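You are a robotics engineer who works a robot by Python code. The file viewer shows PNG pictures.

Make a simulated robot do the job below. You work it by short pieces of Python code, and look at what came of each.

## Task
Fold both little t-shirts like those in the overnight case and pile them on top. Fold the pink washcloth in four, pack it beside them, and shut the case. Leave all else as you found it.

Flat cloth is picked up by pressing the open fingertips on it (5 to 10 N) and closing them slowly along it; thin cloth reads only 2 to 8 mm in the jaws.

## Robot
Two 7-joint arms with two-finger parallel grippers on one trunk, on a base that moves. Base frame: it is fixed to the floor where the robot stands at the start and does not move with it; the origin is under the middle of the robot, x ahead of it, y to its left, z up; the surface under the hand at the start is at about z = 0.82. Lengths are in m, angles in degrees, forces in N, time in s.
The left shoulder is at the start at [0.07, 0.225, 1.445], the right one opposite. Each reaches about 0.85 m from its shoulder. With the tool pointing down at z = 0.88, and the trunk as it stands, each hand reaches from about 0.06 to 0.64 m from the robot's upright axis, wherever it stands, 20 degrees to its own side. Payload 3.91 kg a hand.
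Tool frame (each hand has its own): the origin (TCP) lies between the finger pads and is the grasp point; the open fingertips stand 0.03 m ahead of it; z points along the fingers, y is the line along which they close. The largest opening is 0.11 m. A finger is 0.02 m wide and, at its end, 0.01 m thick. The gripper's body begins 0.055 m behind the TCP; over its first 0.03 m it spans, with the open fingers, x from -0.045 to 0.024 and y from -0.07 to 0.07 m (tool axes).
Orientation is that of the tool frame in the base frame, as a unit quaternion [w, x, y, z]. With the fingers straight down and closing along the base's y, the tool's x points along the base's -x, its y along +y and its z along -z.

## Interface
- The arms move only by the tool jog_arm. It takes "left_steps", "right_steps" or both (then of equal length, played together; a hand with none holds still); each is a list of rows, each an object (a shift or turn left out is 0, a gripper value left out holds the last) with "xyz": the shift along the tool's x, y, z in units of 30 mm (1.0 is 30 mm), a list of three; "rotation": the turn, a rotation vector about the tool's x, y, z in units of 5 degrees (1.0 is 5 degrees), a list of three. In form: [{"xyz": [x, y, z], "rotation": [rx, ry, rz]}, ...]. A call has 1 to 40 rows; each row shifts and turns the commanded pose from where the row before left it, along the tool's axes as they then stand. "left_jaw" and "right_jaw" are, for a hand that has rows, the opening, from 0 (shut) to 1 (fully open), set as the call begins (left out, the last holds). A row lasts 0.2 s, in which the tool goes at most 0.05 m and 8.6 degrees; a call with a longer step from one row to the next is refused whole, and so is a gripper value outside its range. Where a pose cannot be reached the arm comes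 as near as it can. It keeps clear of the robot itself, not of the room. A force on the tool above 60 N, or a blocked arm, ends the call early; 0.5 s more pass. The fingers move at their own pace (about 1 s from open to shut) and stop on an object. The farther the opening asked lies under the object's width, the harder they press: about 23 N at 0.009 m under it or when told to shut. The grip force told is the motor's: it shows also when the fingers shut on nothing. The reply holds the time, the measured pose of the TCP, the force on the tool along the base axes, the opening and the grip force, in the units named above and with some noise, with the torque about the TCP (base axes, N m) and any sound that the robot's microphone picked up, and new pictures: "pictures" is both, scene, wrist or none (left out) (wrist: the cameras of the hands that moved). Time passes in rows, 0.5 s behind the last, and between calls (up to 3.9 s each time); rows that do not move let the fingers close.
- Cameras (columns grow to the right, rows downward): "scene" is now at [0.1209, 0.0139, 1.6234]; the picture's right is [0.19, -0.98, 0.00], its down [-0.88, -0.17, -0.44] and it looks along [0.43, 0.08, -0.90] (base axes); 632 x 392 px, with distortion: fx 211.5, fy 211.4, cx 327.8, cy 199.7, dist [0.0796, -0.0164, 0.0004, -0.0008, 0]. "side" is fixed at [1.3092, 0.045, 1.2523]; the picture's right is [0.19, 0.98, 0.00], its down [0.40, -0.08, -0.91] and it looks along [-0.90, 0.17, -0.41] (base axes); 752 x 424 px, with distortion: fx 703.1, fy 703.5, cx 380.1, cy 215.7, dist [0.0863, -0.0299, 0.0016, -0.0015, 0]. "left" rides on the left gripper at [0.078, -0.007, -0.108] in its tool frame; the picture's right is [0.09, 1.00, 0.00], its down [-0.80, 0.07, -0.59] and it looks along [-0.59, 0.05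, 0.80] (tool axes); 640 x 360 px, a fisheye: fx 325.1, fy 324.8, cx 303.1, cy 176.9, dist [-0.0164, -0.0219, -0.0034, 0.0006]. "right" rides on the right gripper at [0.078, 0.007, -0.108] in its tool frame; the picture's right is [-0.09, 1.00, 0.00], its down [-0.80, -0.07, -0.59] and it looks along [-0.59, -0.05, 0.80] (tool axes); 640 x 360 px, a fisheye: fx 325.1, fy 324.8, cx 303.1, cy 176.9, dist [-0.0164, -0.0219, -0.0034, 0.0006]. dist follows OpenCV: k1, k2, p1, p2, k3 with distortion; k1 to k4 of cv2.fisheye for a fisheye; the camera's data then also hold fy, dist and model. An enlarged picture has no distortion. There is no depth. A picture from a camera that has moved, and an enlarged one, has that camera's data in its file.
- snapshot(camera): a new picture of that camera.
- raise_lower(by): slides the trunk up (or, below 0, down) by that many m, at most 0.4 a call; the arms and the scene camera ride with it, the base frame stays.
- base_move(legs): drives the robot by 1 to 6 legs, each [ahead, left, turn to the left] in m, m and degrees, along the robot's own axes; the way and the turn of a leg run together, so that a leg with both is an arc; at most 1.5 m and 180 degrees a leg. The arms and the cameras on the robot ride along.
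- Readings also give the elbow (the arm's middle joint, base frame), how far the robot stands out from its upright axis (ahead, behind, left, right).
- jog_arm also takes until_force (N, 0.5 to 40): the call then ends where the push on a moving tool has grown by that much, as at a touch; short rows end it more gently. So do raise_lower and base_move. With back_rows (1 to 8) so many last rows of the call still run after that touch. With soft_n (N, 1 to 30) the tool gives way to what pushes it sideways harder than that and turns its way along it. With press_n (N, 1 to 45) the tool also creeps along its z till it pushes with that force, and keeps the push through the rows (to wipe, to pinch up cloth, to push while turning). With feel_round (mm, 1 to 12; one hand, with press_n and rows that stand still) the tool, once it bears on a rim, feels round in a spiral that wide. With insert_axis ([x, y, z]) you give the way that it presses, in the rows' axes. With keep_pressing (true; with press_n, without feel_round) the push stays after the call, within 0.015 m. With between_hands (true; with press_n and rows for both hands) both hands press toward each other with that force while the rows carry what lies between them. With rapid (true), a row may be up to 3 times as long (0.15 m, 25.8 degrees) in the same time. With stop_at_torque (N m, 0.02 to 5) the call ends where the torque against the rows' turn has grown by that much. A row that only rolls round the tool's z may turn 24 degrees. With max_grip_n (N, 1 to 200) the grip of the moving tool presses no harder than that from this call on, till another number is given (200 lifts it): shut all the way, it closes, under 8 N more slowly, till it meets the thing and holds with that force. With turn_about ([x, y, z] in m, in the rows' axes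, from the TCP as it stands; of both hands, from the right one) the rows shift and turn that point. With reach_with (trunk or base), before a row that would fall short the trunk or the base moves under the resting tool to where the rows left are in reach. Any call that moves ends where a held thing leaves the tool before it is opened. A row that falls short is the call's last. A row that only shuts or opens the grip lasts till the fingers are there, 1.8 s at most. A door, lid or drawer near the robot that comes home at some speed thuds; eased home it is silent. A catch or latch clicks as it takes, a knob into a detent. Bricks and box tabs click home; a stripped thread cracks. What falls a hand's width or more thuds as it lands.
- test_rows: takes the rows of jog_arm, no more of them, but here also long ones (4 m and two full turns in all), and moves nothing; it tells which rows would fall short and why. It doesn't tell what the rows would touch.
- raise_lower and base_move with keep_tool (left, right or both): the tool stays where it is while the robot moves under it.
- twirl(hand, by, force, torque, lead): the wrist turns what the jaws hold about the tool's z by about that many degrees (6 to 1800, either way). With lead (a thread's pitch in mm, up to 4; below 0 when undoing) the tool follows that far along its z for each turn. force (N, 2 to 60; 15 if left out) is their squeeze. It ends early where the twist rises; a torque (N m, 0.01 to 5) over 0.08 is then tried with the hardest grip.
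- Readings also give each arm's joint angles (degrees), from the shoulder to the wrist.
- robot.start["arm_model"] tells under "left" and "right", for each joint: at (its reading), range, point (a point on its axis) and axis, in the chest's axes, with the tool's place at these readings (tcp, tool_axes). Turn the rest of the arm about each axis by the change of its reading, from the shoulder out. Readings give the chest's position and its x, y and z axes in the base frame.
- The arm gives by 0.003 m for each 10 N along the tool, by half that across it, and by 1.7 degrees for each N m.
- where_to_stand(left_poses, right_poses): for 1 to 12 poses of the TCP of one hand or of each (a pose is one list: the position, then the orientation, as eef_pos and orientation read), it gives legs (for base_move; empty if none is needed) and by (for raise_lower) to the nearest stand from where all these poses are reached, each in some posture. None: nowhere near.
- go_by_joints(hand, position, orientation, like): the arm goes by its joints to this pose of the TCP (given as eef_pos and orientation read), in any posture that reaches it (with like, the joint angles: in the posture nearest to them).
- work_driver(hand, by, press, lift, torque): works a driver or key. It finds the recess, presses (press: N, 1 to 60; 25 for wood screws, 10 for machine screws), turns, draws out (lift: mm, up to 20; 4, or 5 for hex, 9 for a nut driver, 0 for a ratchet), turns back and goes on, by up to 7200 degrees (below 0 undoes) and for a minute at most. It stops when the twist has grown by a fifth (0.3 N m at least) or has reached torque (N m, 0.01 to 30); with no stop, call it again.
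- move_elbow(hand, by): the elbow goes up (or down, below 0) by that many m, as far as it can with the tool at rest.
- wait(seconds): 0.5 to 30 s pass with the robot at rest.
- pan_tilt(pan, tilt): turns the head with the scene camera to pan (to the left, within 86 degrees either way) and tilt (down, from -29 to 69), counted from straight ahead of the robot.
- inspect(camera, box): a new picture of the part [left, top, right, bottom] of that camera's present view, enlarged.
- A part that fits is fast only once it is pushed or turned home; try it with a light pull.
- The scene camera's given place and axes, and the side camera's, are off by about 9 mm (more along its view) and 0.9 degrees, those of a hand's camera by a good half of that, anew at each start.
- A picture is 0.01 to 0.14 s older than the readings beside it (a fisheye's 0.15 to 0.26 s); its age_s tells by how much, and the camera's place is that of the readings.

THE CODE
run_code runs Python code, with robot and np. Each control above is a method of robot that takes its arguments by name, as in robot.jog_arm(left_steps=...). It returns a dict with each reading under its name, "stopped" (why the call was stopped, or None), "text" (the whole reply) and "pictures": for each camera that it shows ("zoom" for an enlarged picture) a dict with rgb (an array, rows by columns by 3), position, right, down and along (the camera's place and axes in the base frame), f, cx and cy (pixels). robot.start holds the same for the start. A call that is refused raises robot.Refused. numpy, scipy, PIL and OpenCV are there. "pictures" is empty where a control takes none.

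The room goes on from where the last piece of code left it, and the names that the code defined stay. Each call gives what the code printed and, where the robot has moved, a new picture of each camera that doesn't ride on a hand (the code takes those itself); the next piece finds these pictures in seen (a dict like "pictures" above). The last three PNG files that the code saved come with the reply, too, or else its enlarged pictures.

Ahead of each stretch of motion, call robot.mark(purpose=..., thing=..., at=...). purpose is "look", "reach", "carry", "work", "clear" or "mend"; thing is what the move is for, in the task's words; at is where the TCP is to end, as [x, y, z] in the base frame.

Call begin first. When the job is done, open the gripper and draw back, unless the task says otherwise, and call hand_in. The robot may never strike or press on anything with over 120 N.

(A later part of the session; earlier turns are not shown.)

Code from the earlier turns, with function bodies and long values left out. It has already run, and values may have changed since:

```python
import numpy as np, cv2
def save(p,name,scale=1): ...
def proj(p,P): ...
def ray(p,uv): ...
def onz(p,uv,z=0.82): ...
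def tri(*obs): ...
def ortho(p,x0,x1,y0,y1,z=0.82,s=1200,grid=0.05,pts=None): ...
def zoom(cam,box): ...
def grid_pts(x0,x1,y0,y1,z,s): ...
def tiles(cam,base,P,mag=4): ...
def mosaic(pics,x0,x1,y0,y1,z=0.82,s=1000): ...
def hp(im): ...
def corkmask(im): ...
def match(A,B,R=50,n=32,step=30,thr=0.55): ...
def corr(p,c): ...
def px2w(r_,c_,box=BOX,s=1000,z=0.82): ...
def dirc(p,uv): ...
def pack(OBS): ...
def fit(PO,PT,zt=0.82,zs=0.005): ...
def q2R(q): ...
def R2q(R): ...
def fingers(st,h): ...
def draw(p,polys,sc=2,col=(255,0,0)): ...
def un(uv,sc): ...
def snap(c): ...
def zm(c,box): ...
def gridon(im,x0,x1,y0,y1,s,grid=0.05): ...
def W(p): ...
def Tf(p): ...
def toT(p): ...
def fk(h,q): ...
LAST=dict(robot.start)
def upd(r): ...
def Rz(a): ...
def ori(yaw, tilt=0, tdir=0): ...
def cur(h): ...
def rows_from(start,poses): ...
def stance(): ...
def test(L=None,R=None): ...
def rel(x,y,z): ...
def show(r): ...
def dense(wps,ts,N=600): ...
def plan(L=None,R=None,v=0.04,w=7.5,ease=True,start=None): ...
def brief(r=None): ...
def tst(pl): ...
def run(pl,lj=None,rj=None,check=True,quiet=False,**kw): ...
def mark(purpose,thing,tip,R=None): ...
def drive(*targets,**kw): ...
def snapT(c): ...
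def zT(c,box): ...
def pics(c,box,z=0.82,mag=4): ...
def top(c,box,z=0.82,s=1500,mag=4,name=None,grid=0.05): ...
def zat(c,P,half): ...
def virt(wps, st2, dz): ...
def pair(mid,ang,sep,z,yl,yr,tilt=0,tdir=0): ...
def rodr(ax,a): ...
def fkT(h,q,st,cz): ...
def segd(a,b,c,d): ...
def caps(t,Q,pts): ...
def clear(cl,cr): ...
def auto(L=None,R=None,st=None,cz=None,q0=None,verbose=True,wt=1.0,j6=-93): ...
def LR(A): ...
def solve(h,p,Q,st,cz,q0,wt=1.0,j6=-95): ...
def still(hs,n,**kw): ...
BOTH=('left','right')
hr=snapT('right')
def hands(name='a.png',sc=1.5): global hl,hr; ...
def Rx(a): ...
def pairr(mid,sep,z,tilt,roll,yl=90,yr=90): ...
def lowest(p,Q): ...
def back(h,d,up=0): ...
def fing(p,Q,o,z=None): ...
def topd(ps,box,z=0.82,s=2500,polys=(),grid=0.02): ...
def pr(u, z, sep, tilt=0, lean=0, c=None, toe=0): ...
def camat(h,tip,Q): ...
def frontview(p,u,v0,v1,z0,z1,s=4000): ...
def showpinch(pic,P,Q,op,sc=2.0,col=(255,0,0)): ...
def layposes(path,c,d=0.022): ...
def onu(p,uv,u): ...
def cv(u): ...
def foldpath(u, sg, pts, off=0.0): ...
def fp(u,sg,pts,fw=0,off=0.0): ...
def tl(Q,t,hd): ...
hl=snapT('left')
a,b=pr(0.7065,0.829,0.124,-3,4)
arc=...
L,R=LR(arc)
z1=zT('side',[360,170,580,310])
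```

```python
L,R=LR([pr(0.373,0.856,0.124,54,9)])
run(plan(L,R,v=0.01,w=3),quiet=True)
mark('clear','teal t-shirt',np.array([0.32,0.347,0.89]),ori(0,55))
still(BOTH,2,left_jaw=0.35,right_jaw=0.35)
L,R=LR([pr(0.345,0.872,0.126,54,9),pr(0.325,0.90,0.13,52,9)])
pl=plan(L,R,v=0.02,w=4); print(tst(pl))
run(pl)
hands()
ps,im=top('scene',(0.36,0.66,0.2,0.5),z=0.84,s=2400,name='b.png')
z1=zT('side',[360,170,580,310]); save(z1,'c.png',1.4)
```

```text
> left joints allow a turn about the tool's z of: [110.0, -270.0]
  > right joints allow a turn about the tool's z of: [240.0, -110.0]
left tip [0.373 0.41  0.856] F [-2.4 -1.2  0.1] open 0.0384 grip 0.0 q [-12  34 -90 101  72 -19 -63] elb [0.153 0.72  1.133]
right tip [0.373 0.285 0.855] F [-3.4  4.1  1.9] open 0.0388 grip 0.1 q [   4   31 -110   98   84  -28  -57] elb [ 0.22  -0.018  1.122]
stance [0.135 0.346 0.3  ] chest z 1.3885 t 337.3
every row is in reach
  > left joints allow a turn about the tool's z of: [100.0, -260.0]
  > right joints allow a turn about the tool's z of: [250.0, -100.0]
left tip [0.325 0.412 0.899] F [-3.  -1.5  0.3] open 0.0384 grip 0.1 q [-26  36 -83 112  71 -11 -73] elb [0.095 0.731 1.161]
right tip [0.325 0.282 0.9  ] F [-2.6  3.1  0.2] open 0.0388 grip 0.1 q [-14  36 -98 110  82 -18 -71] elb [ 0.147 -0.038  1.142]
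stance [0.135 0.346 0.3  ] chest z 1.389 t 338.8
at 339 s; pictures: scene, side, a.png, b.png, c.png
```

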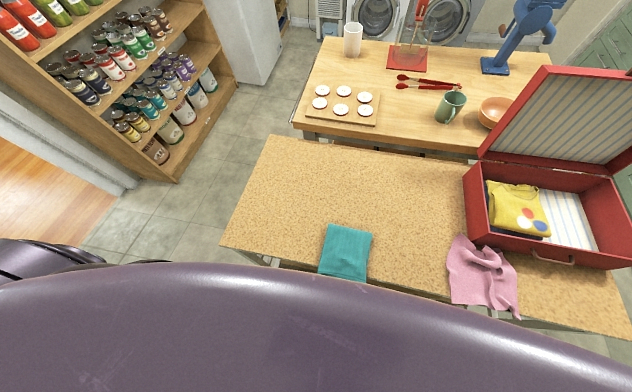

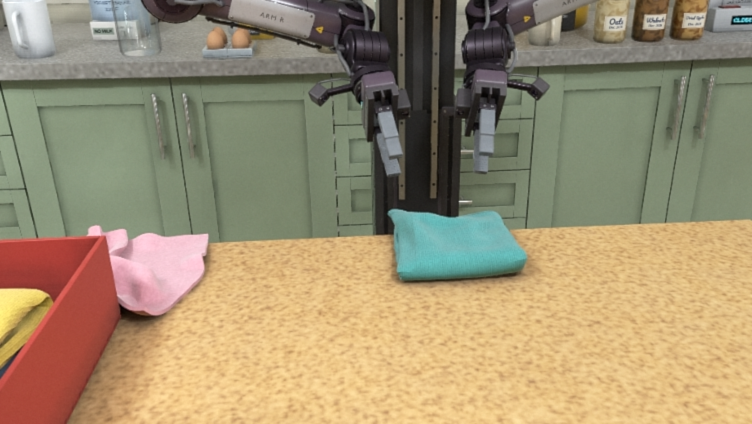

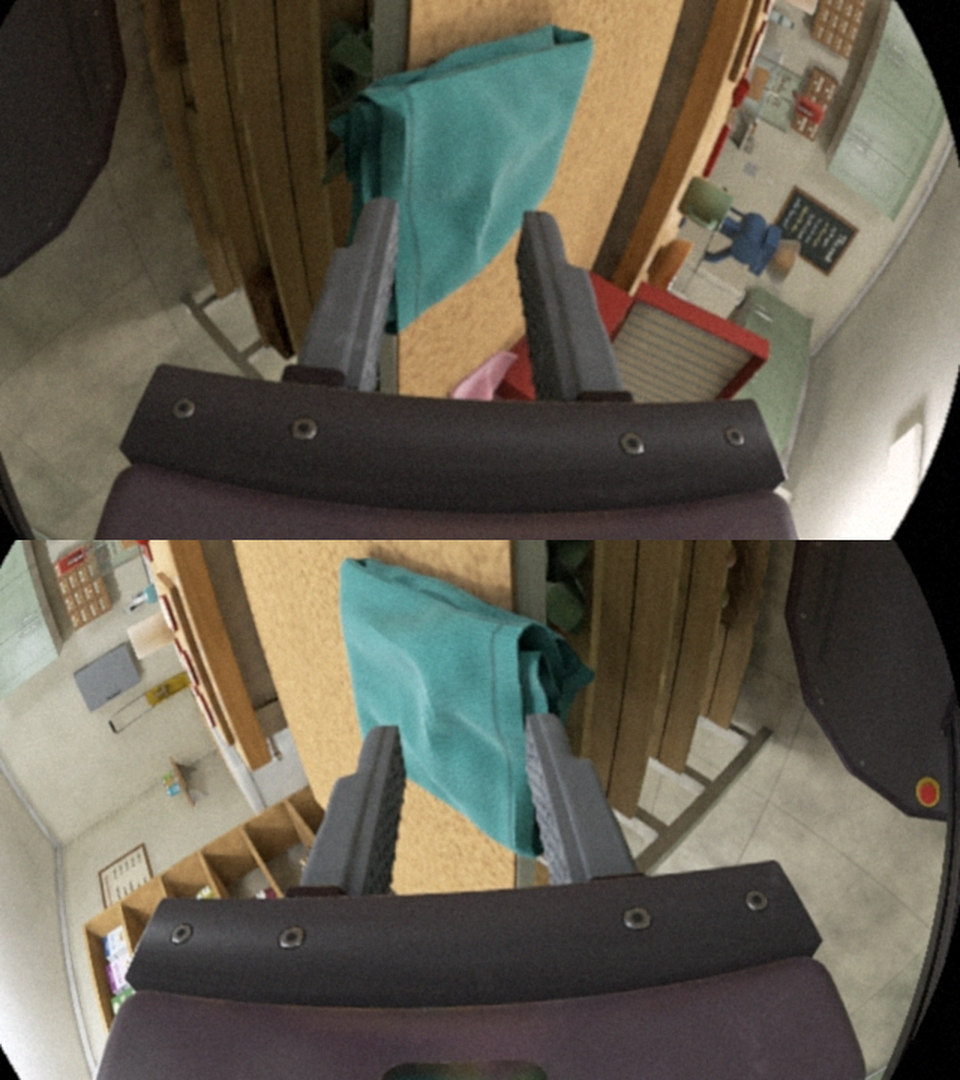

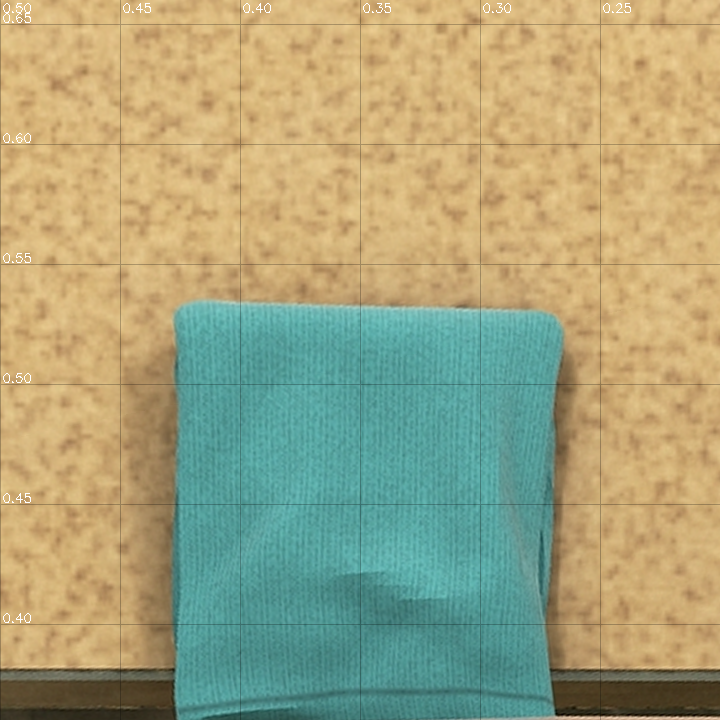

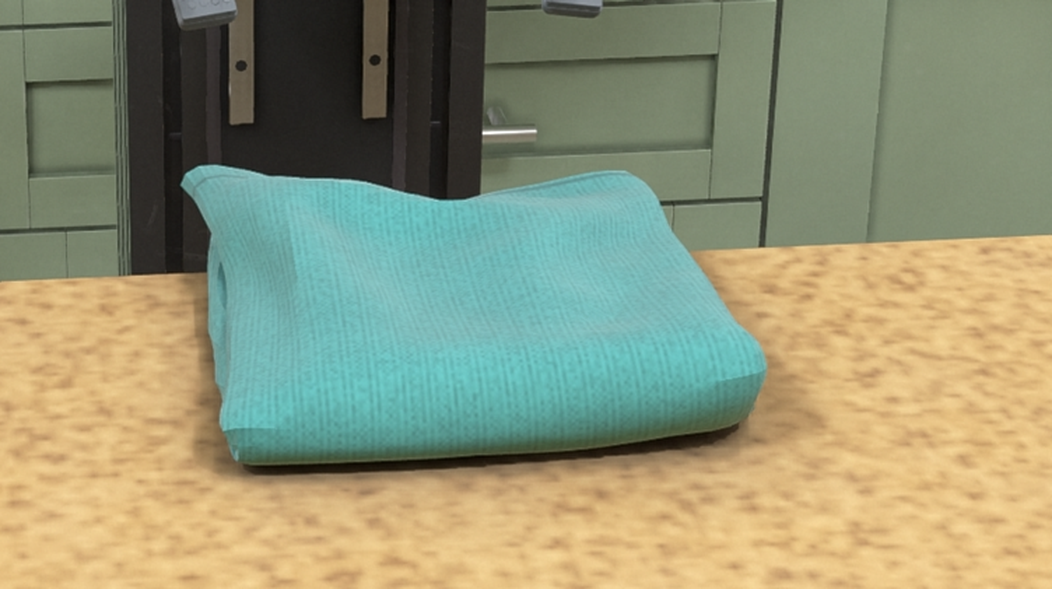

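```python
CC=0.349
st2=(-0.10,0.349,0)
a,b=pr(0.30,0.828,0.102,80,9)
mark('reach','teal t-shirt',a[0],a[1])
drive(st2)
r=upd(robot.raise_lower(by=1.24-LAST['chest position'][2])); brief(r)
L,R=LR([pr(0.20,0.80,0.115,68,9),(a,b)])
pl=plan(L,R,v=0.035,w=6); print(tst(pl))
L2,R2=LR([pr(0.20,0.80,0.115,68,9),(a,b),pr(0.38,0.835,0.102,80,9)]); print(tst(plan(L2,R2)))
zs=zat('scene',np.array([0.38,0.35,0.83]),42); save(zs,'b.png',1.6)
```

```text
left tip [0.091 0.414 0.9  ] F [-1.2 -1.5  0.5] open 0.0384 grip 0.1 q [-26  36 -83 112  71 -11 -73] elb [-0.137  0.734  1.161]
right tip [0.09  0.284 0.901] F [-2.5  3.4  1.3] open 0.0388 grip 0.1 q [-14  36 -98 110  82 -18 -70] elb [-0.087 -0.035  1.141]
stance [-0.096  0.35   0.   ] chest z 1.3891 t 341.3
  > right hand out of reach, approached as far as the arm can: row 1 (row 1: the arm would meet the robot's body; short by 0.035 m and 0.0 degrees)
left tip [0.091 0.414 0.785] F [-0.8 -1.7  0.8] open 0.0384 grip 0.0 q [-26  36 -83 112  71 -11 -73] elb [-0.137  0.734  1.047]
right tip [0.091 0.284 0.786] F [-2.8  4.3  1.1] open 0.0388 grip 0.1 q [-14  36 -98 110  82 -18 -70] elb [-0.087 -0.035  1.027]
stance [-0.096  0.35   0.   ] chest z 1.275 t 343.2
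every row is in reach
every row is in reach
at 343 s; pictures: scene, side, b.png
```

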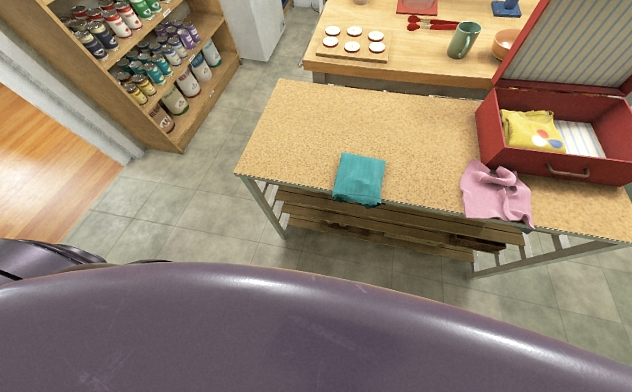

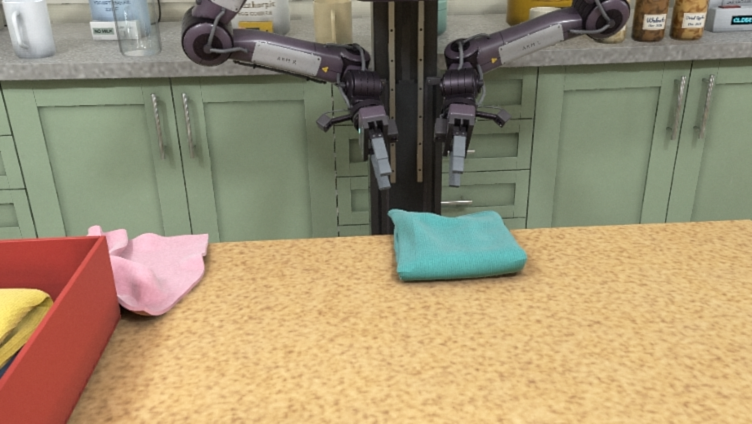

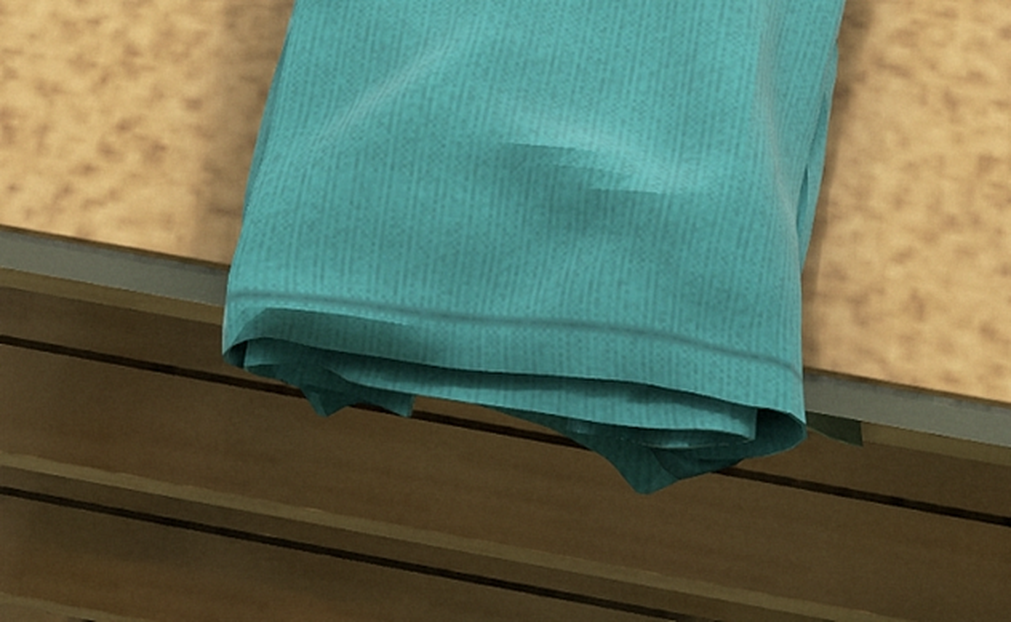

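```python
run(pl,lj=0.8,rj=0.8)
hands()
```

```text
> left joints allow a turn about the tool's z of: [110.0, -270.0]
  > right joints allow a turn about the tool's z of: [270.0, -110.0]
left tip [0.301 0.401 0.827] F [-3.5 -2.1 -1.9] open 0.0882 grip 0.1 q [ -7  28 -73  97  64  -1 -68] elb [-0.055  0.695  1.001]
right tip [0.3   0.298 0.828] F [-3.6  6.5  0.4] open 0.0882 grip 0.1 q [ -7  27 -74  97  64  -1 -69] elb [-0.054  0.002  1.   ]
stance [-0.096  0.35   0.   ] chest z 1.2739 t 345.1
at 345 s; pictures: scene, side, a.png
```

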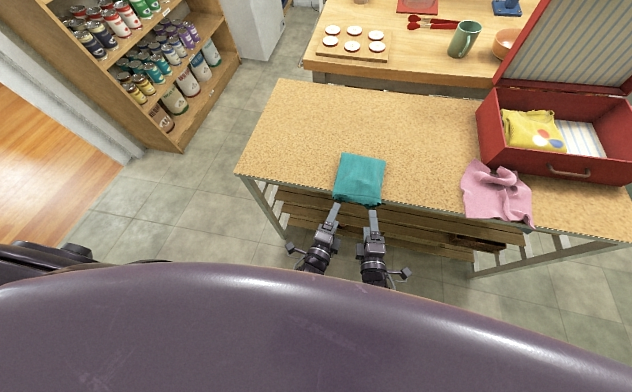

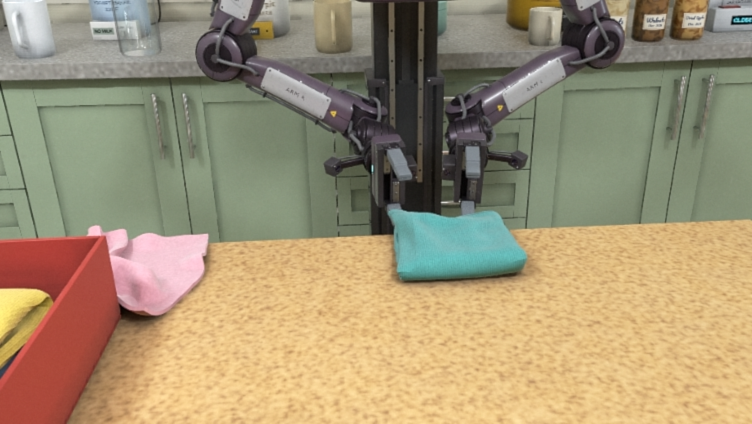

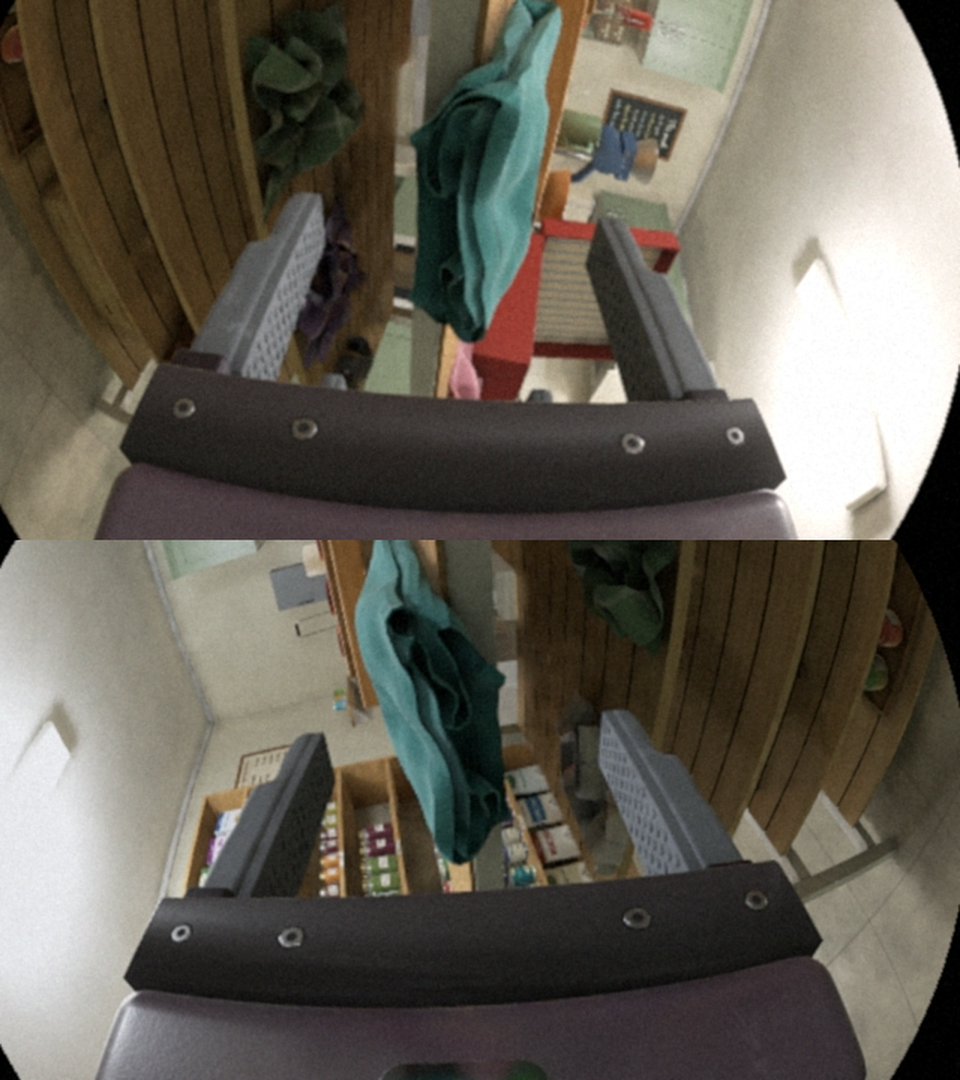

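```python
print(tri((hl,un((412,138),1.5)),(hr,un((506,815-540),1.5))))
print(tri((hl,un((414,303),1.5)),(hr,un((503,675-540),1.5))))
print(tri((hl,un((412,138),1.5)),(zs,un((326,415),1.6))))
print(tri((hr,un((503,675-540),1.5)),(zs,un((643,493),1.6))))
print(tri((hr,un((392,612-540),1.5)),(zs,un((803,425),1.6))))
print(tri((hl,un((480,95),1.5)),(zs,un((226,350),1.6))))
```

```text
(array([0.355, 0.397, 0.798]), [0.0018, 0.0018])
(array([0.344, 0.302, 0.803]), [0.0006, 0.0006])
(array([0.356, 0.395, 0.796]), [0.0002, 0.0002])
(array([0.347, 0.303, 0.802]), [0.0, 0.0])
(array([0.354, 0.269, 0.843]), [0.0012, 0.0012])
(array([0.356, 0.423, 0.823]), [0.0017, 0.0017])
at 345 s; pictures: none, as the robot has not moved
```

```python
L,R=LR([pr(0.345,0.826,0.102,80,9),pr(0.379,0.828,0.102,80,9)])
mark('reach','teal t-shirt',L[-1][0],L[-1][1])
run(plan(L,R,v=0.015,w=4),quiet=True)
hands('b.png')
L,R=LR([pr(0.3795,0.836,0.102,80,9)])
pl=plan(L,R,v=0.002,w=4,ease=False)
mark('work','teal t-shirt',L[-1][0],L[-1][1])
run(pl,lj=0,rj=0,max_grip_n=25)
still(BOTH,4)
hands()
```

```text
> left joints allow a turn about the tool's z of: [120.0, -260.0]
  > right joints allow a turn about the tool's z of: [260.0, -120.0]
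left tip [0.379 0.4   0.836] F [-3.3 -2.3 -0.4] open 0.0065 grip 23.6 q [  1  26 -69  93  56  -7 -65] elb [-0.014  0.687  0.997]
right tip [0.38  0.298 0.836] F [-3.5  6.2  0. ] open 0.0068 grip 22.5 q [  1  26 -69  93  57  -8 -65] elb [-0.012  0.01   0.997]
stance [-0.096  0.35   0.   ] chest z 1.2745 t 348.6
  > left joints allow a turn about the tool's z of: [120.0, -260.0]
  > right joints allow a turn about the tool's z of: [260.0, -120.0]
left tip [0.379 0.4   0.836] F [-3.3 -2.4 -0.4] open 0.0065 grip 22.5 q [  1  26 -69  93  56  -7 -65] elb [-0.014  0.687  0.997]
right tip [0.38  0.298 0.836] F [-3.5  6.2  0. ] open 0.0068 grip 22.5 q [  1  26 -69  93  57  -8 -65] elb [-0.012  0.01   0.997]
stance [-0.096  0.35   0.   ] chest z 1.2745 t 349.6
at 350 s; pictures: scene, side, b.png, a.png
```

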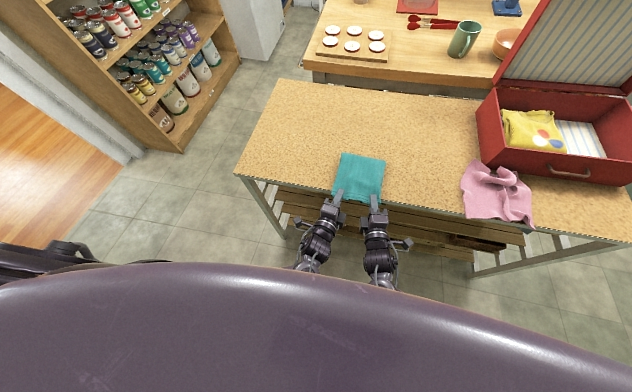

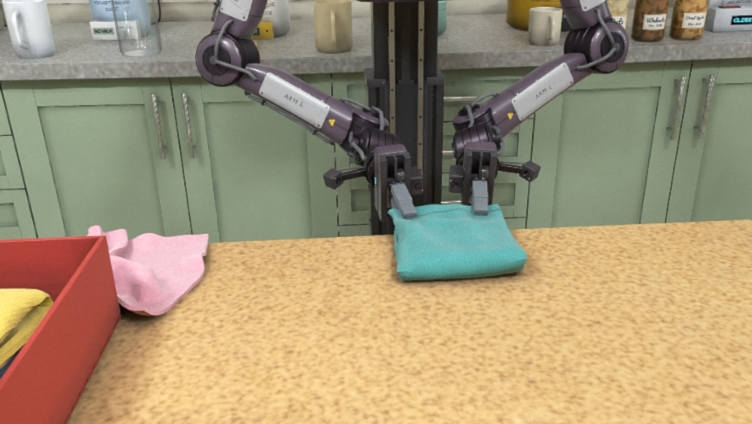

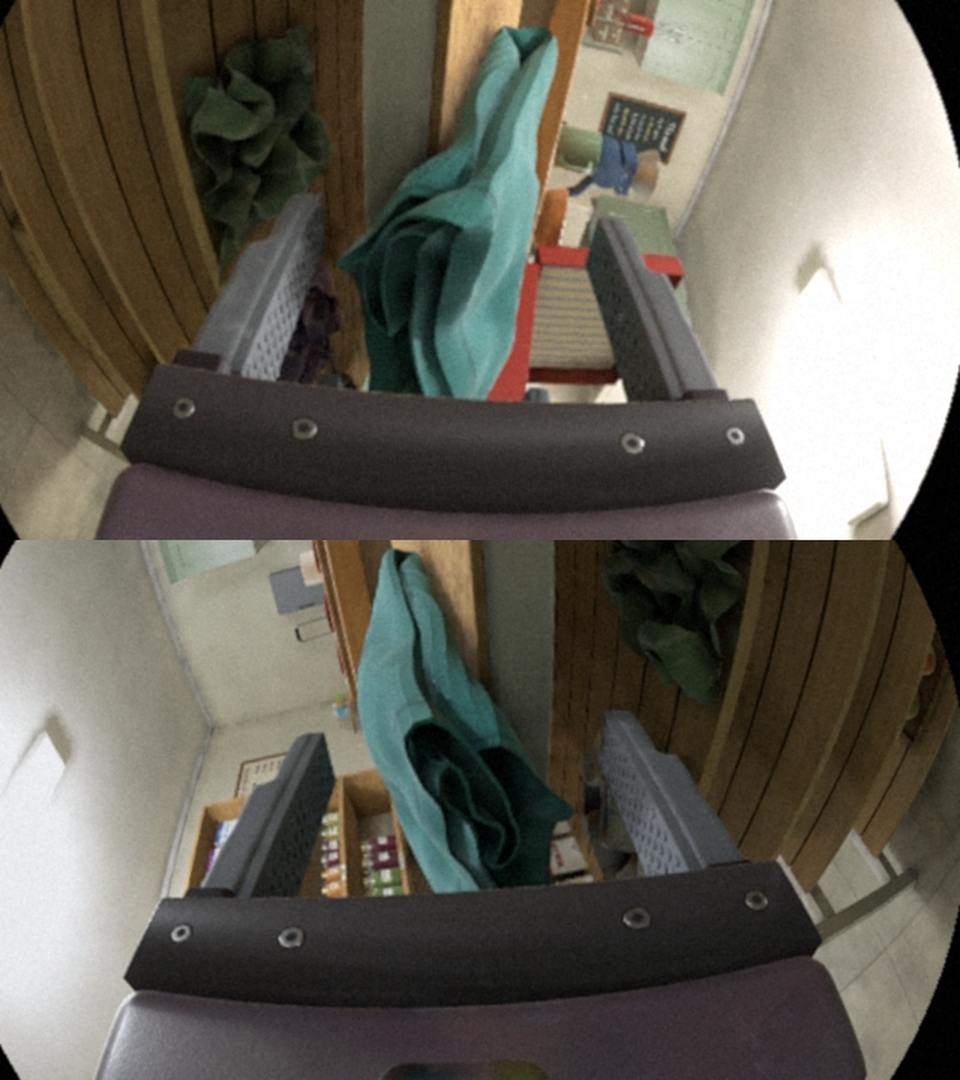

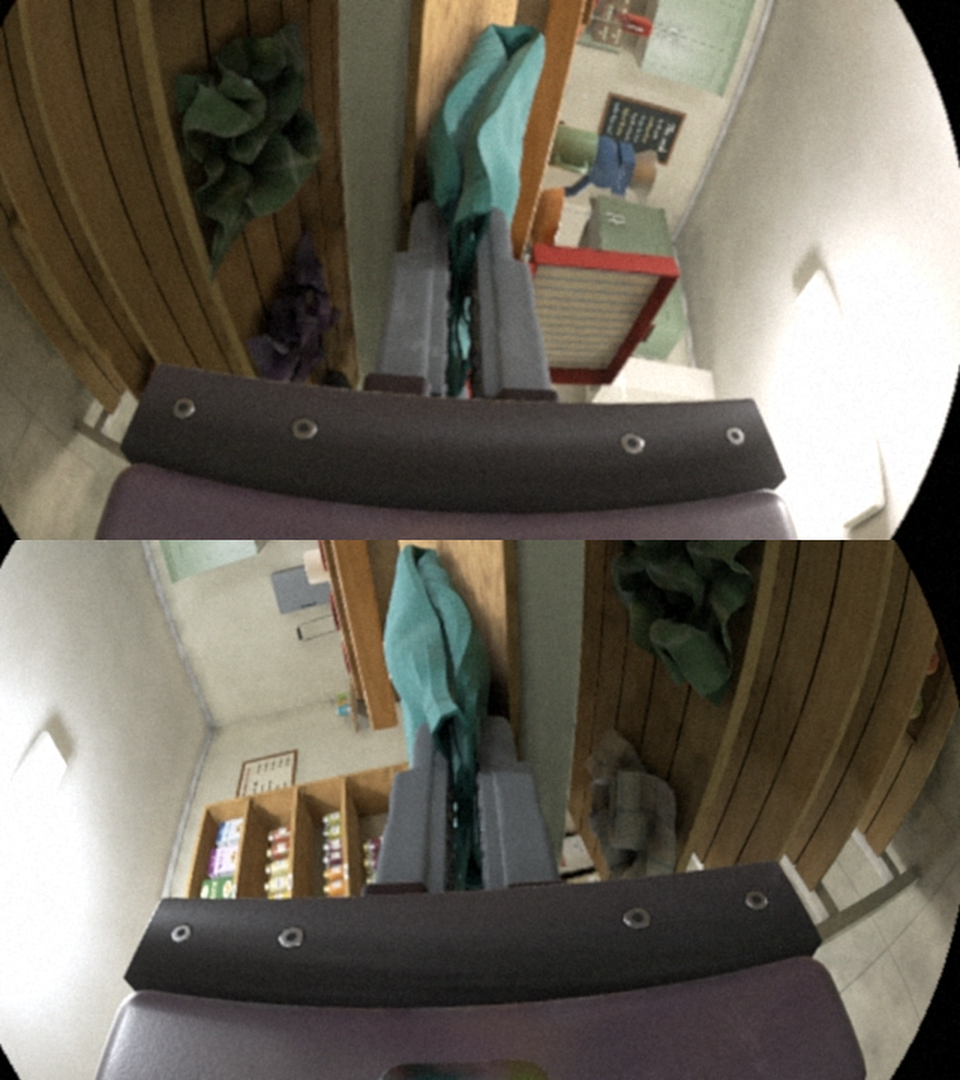

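```python
lift=[pr(0.395,0.885,0.102,70,9),pr(0.415,0.945,0.102,52,9),pr(0.40,0.995,0.102,38,9)]
c=-0.183
lay=[pr(0.603,1.05,0.102,22,9,c=c),pr(0.602,1.026,0.102,19,9,c=c),pr(0.645,1.018,0.102,13,9,c=c),pr(0.69,0.995,0.102,6,9,c=c),pr(0.728,0.958,0.102,-1,8,c=c),pr(0.755,0.916,0.102,-7,7,c=c),pr(0.768,0.955,0.104,2,7,c=c)]
st2=(0.158,-0.183,0)
L1,R1=LR(lift); L2,R2=LR(lay)
for cz in (1.35,1.38,1.41,1.44):
    print(cz,tst(plan(L1+virt(L2,st2,cz-1.2745),R1+virt(R2,st2,cz-1.2745),v=0.025,w=6)))
```

```text
1.35 left hand would fall short: row 20, 21 (row 20: the arm would meet the robot's body; short by 0.012 m and 1.0 degrees; another posture of the arm reaches the last pose; with reach_with the robot looks for a place from which the rows are in reach)
right hand would fall short: row 20 (row 20: the arm would meet the robot's body; short by 0.025 m and 2.0 degrees; another posture of the arm reaches the last pose; with reach_with the robot looks for a place from which the rows are in reach)
1.38 left hand would fall short: row 20, 21, 22 (row 20: the arm would meet the robot's body; short by 0.024 m and 3.0 degrees; another posture of the arm reaches the last pose; with reach_with the robot looks for a place from which the rows are in reach)
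right hand would fall short: row 20, 21, 22 (row 20: the arm would meet the robot's body; short by 0.024 m and 3.0 degrees; another posture of the arm reaches the last pose; with reach_with the robot looks for a place from which the rows are in reach)
1.41 left hand would fall short: row 19, 20, 21, 22 (row 19: the arm would meet the robot's body; short by 0.025 m and 3.0 degrees; another posture of the arm reaches the last pose; with reach_with the robot looks for a place from which the rows are in reach)
right hand would fall short: row 18, 19, 20, 21, 22 (row 18: the arm would meet the robot's body; short by 0.012 m and 2.0 degrees; another posture of the arm reaches the last pose; with reach_with the robot looks for a place from which the rows are in reach)
1.44 left hand would fall short: row 18, 19, 20, 21, 22, 23 (row 18: the arm would meet the robot's body; short by 0.012 m and 2.0 degrees; another posture of the arm reaches the last pose; with reach_with the robot looks for a place from which the rows are in reach)
right hand would fall short: row 18, 19, 20, 21, 22, 23 (row 18: the arm would meet the robot's body; short by 0.012 m and 2.0 degrees; another posture of the arm reaches the last pose; with reach_with the robot looks for a place from which the rows are in reach)
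at 350 s; pictures: scene, side
```

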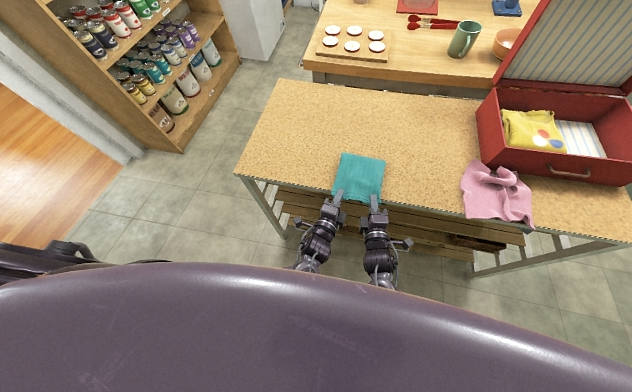

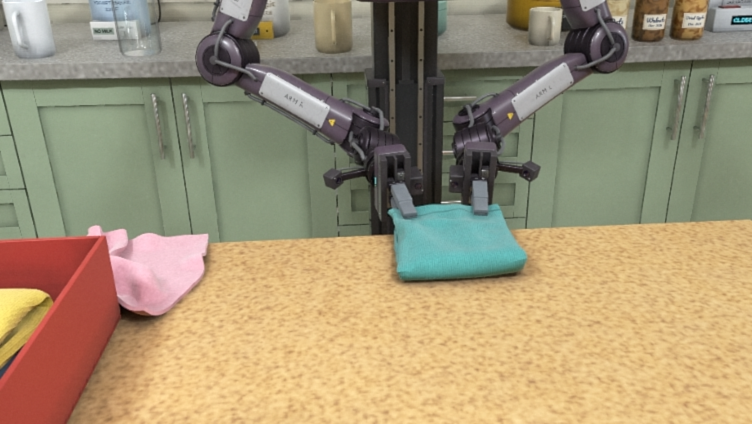

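```python
def mklay(t,lean=9): return [pr(0.60,1.05,0.102,t[0],lean,c=c),pr(0.598,1.026,0.102,t[1],lean,c=c),pr(0.645,1.018,0.102,t[2],lean,c=c),pr(0.69,0.995,0.102,t[3],lean,c=c),pr(0.728,0.958,0.102,t[4],lean,c=c),pr(0.755,0.916,0.102,t[5],lean,c=c),pr(0.768,0.955,0.104,t[6],lean,c=c)]
for t in ((30,27,22,15,6,-5,4),(30,28,24,18,10,-3,6)):
  for lean in (9,14):
    L2,R2=LR(mklay(t,lean))
    for cz in (1.37,1.41):
        print(t,lean,cz,tst(plan(L1+virt(L2,st2,cz-1.2745),R1+virt(R2,st2,cz-1.2745),v=0.025,w=6))[:150].replace('\n',' '))
```

```text
(30, 27, 22, 15, 6, -5, 4) 9 1.37 left hand would fall short: row 18, 19, 20, 21 (row 18: the arm would meet the robot's body; short by 0.007 m and 1.0 degrees; another posture of the 
(30, 27, 22, 15, 6, -5, 4) 9 1.41 left hand would fall short: row 19, 20, 21, 22, 23 (row 19: the arm would meet the robot's body; short by 0.015 m and 2.0 degrees; another posture of 
(30, 27, 22, 15, 6, -5, 4) 14 1.37 left hand would fall short: row 18, 19, 20, 21 (row 18: the arm would meet the robot's body; short by 0.012 m and 2.0 degrees; another posture of the 
(30, 27, 22, 15, 6, -5, 4) 14 1.41 left hand would fall short: row 17, 18, 19, 20, 21, 22, 23 (row 17: the arm would meet the robot's body; short by 0.023 m and 3.0 degrees; another pos
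(30, 28, 24, 18, 10, -3, 6) 9 1.37 left hand would fall short: row 18, 19, 20, 21 (row 18: the arm would meet the robot's body; short by 0.003 m and 0.0 degrees; another posture of the 
(30, 28, 24, 18, 10, -3, 6) 9 1.41 every row is in reach
(30, 28, 24, 18, 10, -3, 6) 14 1.37 left hand would fall short: row 17, 18, 19, 20, 21 (row 17: the arm would meet the robot's body; short by 0.012 m and 1.0 degrees; another posture of 
(30, 28, 24, 18, 10, -3, 6) 14 1.41 left hand would fall short: row 18 (row 18: the arm would meet the robot's body; short by 0.012 m and 1.0 degrees; another posture of the arm reaches
at 350 s; pictures: scene, side
```

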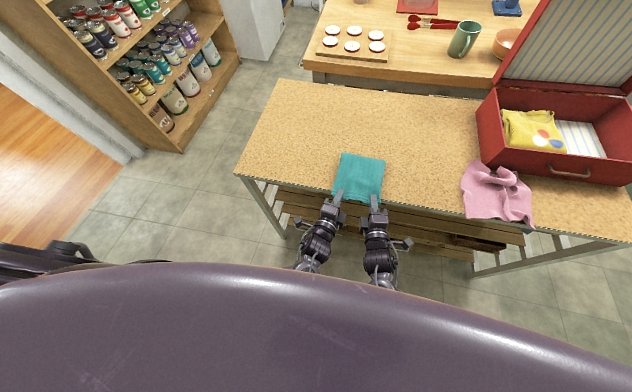

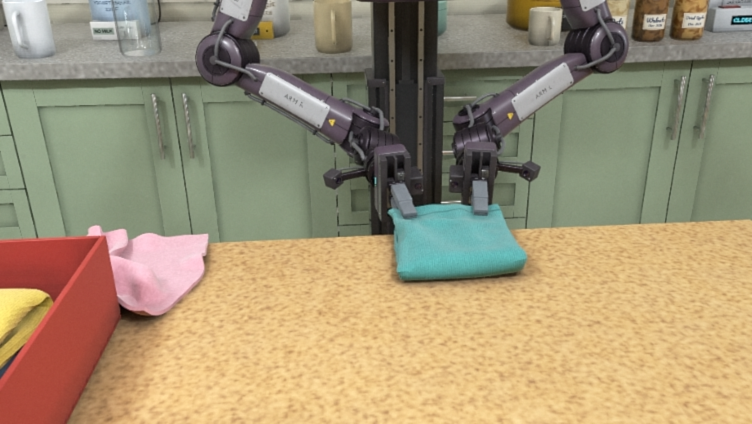

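```python
mark('carry','teal t-shirt',np.array([0.654,-0.183,1.13]),ori(0,38))
run(plan(L1,R1,v=0.022,w=5))
r=upd(robot.raise_lower(by=1.41-LAST['chest position'][2]))
hands('b.png')
drive(st2)
hands()
L2,R2=LR(mklay((30,28,24,18,10,-3,6)))
print(tst(plan(L2,R2,v=0.018,w=4)))
L2,R2=LR(lay)
print(tst(plan(L2,R2,v=0.018,w=4)))
```

```text
> left joints allow a turn about the tool's z of: [160.0, -280.0]
  > right joints allow a turn about the tool's z of: [280.0, -160.0]
left tip [0.4   0.399 0.996] F [-1.3 -1.5  0.2] open 0.0061 grip 22.6 q [  8  14 -36 126  17 -88 -70] elb [0.029 0.634 0.985]
right tip [0.399 0.298 0.996] F [-1.7  3.3 -0.4] open 0.0068 grip 23.4 q [  8  15 -37 126  18 -88 -70] elb [0.032 0.058 0.987]
stance [-0.096  0.35   0.   ] chest z 1.2745 t 352.2
left tip [ 0.658 -0.137  1.13 ] F [-2.9 -2.  -0.5] open 0.0061 grip 22.9 q [  7  14 -36 126  15 -88 -69] elb [0.285 0.099 1.12 ]
right tip [ 0.657 -0.238  1.131] F [-3.5  3.5  0.6] open 0.0068 grip 22.8 q [  8  15 -37 126  18 -88 -70] elb [ 0.287 -0.475  1.122]
stance [ 0.161 -0.187  0.1  ] chest z 1.41 t 360.6
every row is in reach
left hand would fall short: row 15, 16, 17, 18, 19 (row 15: the arm would meet the robot's body; short by 0.018 m and 2.0 degrees; another posture of the arm reaches the last pose; with reach_with the robot looks for a place from which the rows are in reach)
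right hand would fall short: row 14, 15, 16, 17, 18, 19 (row 14: the arm would meet the robot's body; short by 0.009 m and 1.0 degrees; another posture of the arm reaches the last pose; with reach_with the robot looks for a place from which the rows are in reach)
at 361 s; pictures: scene, side, b.png, a.png
```

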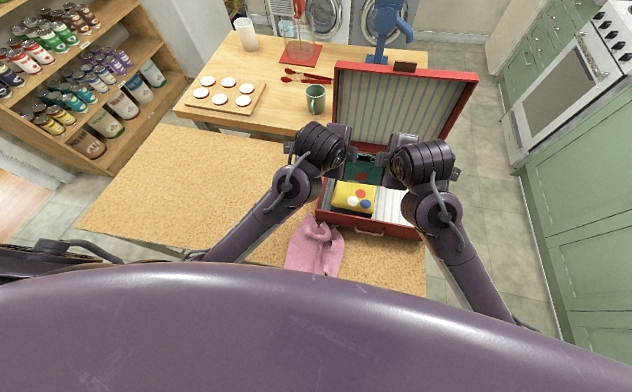

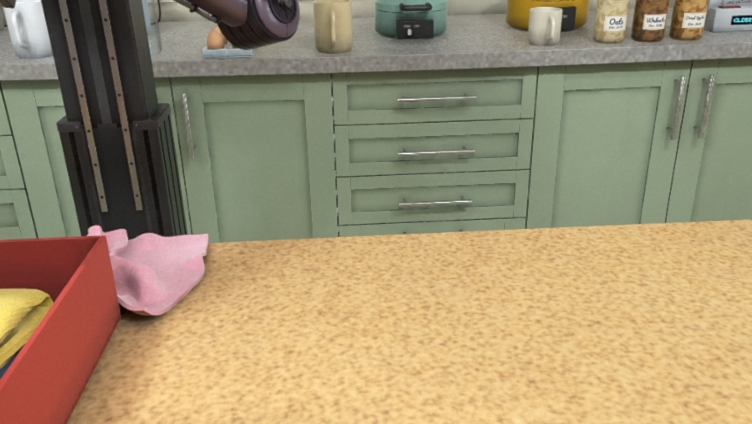

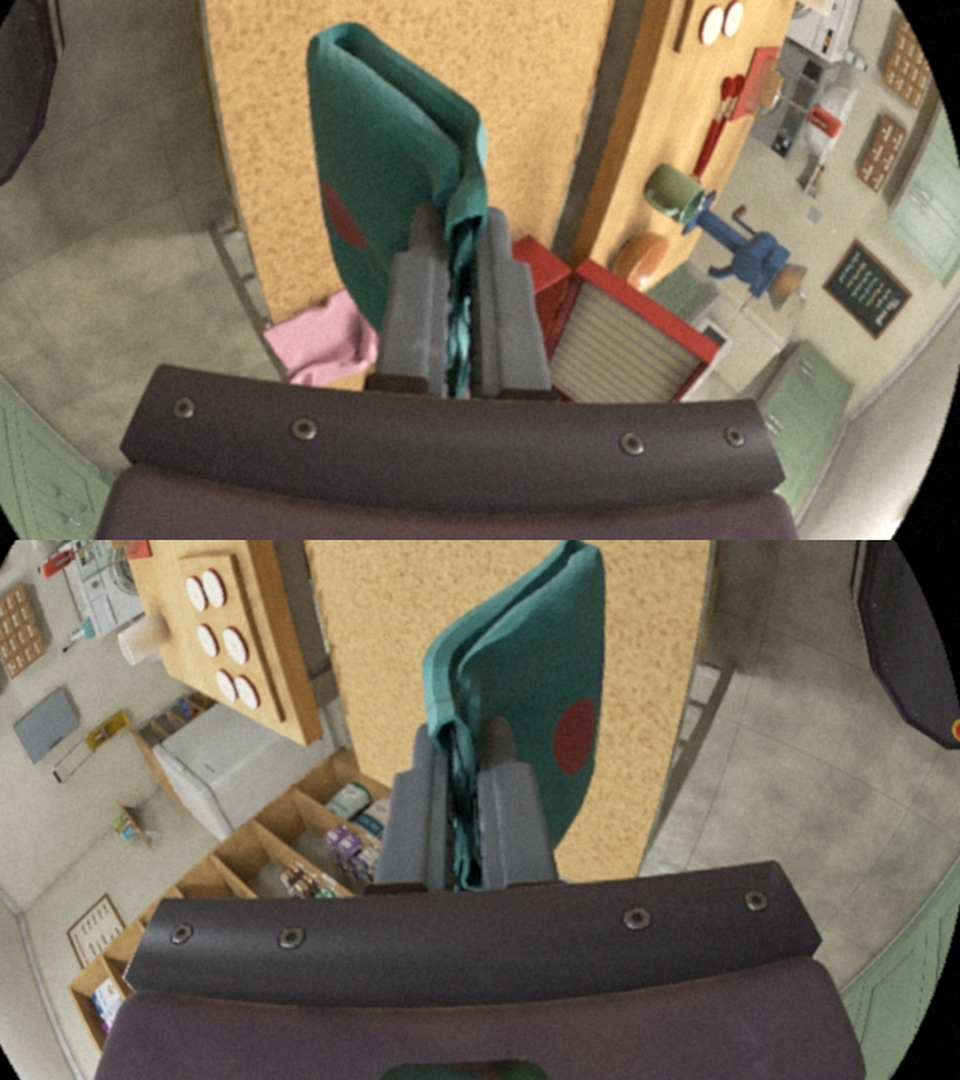

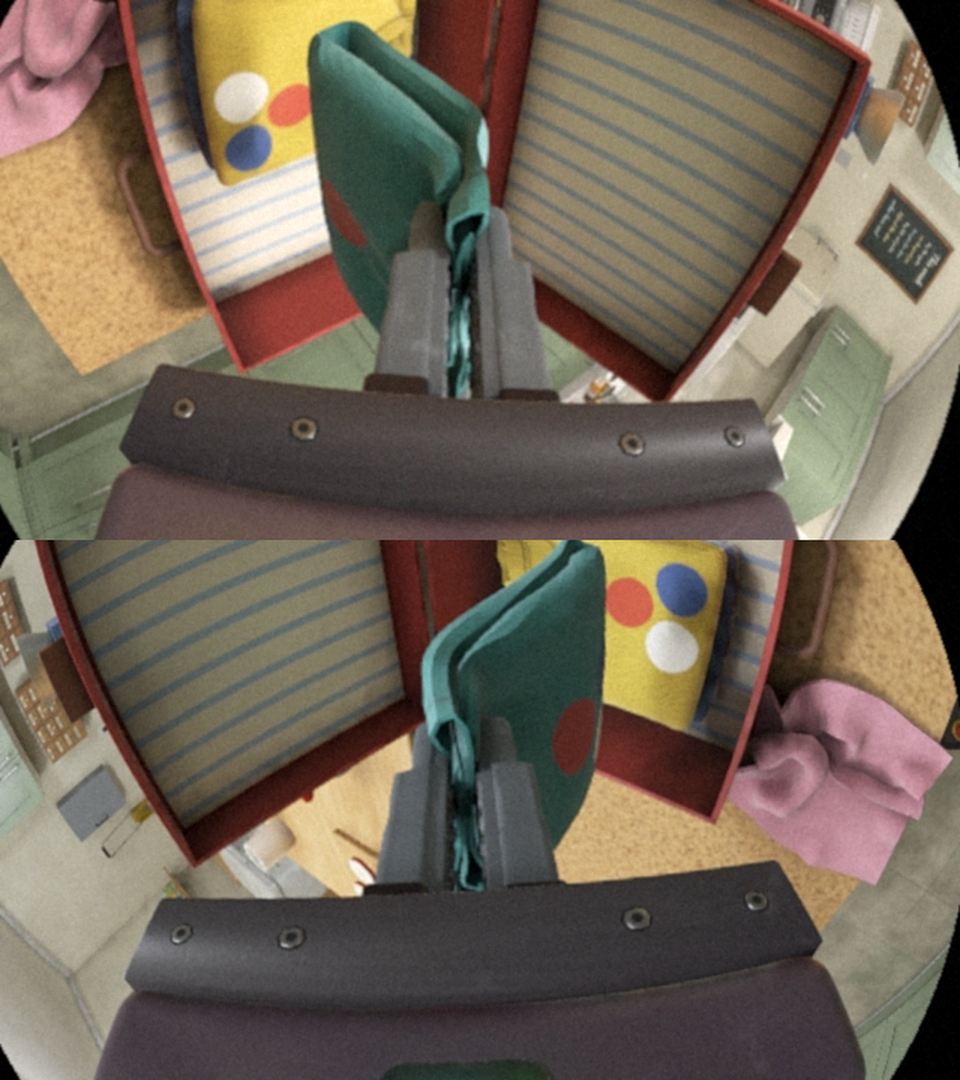

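```python
print(cur('left')[0],cur('right')[0],stance())
c=-0.183
A=[pr(0.62,1.085,0.102,33,9,c=c),pr(0.601,1.05,0.102,30,9,c=c)]
L,R=LR(A)
mark('carry','teal t-shirt',np.array([0.601,c,1.05]),ori(0,30))
run(plan(L,R,v=0.02,w=4))
hands()
s1=snapT('side'); save(s1,'b.png',1.5)
```

```text
[ 0.658 -0.137  1.13 ] [ 0.657 -0.238  1.131] [ 0.161 -0.187  0.1  ]
  > left joints allow a turn about the tool's z of: [180.0, -290.0]
  > right joints allow a turn about the tool's z of: [290.0, -180.0]
left tip [ 0.6   -0.131  1.051] F [-1.6  0.   0.6] open 0.0061 grip 22.5 q [ -4  16 -36 126  16 -83 -68] elb [0.224 0.113 1.119]
right tip [ 0.6   -0.233  1.05 ] F [-1.1  2.6  1.2] open 0.0068 grip 23.2 q [ -3  17 -39 125  18 -84 -68] elb [ 0.231 -0.484  1.119]
stance [ 0.161 -0.187  0.1  ] chest z 1.41 t 363.5
at 364 s; pictures: scene, side, a.png, b.png
```

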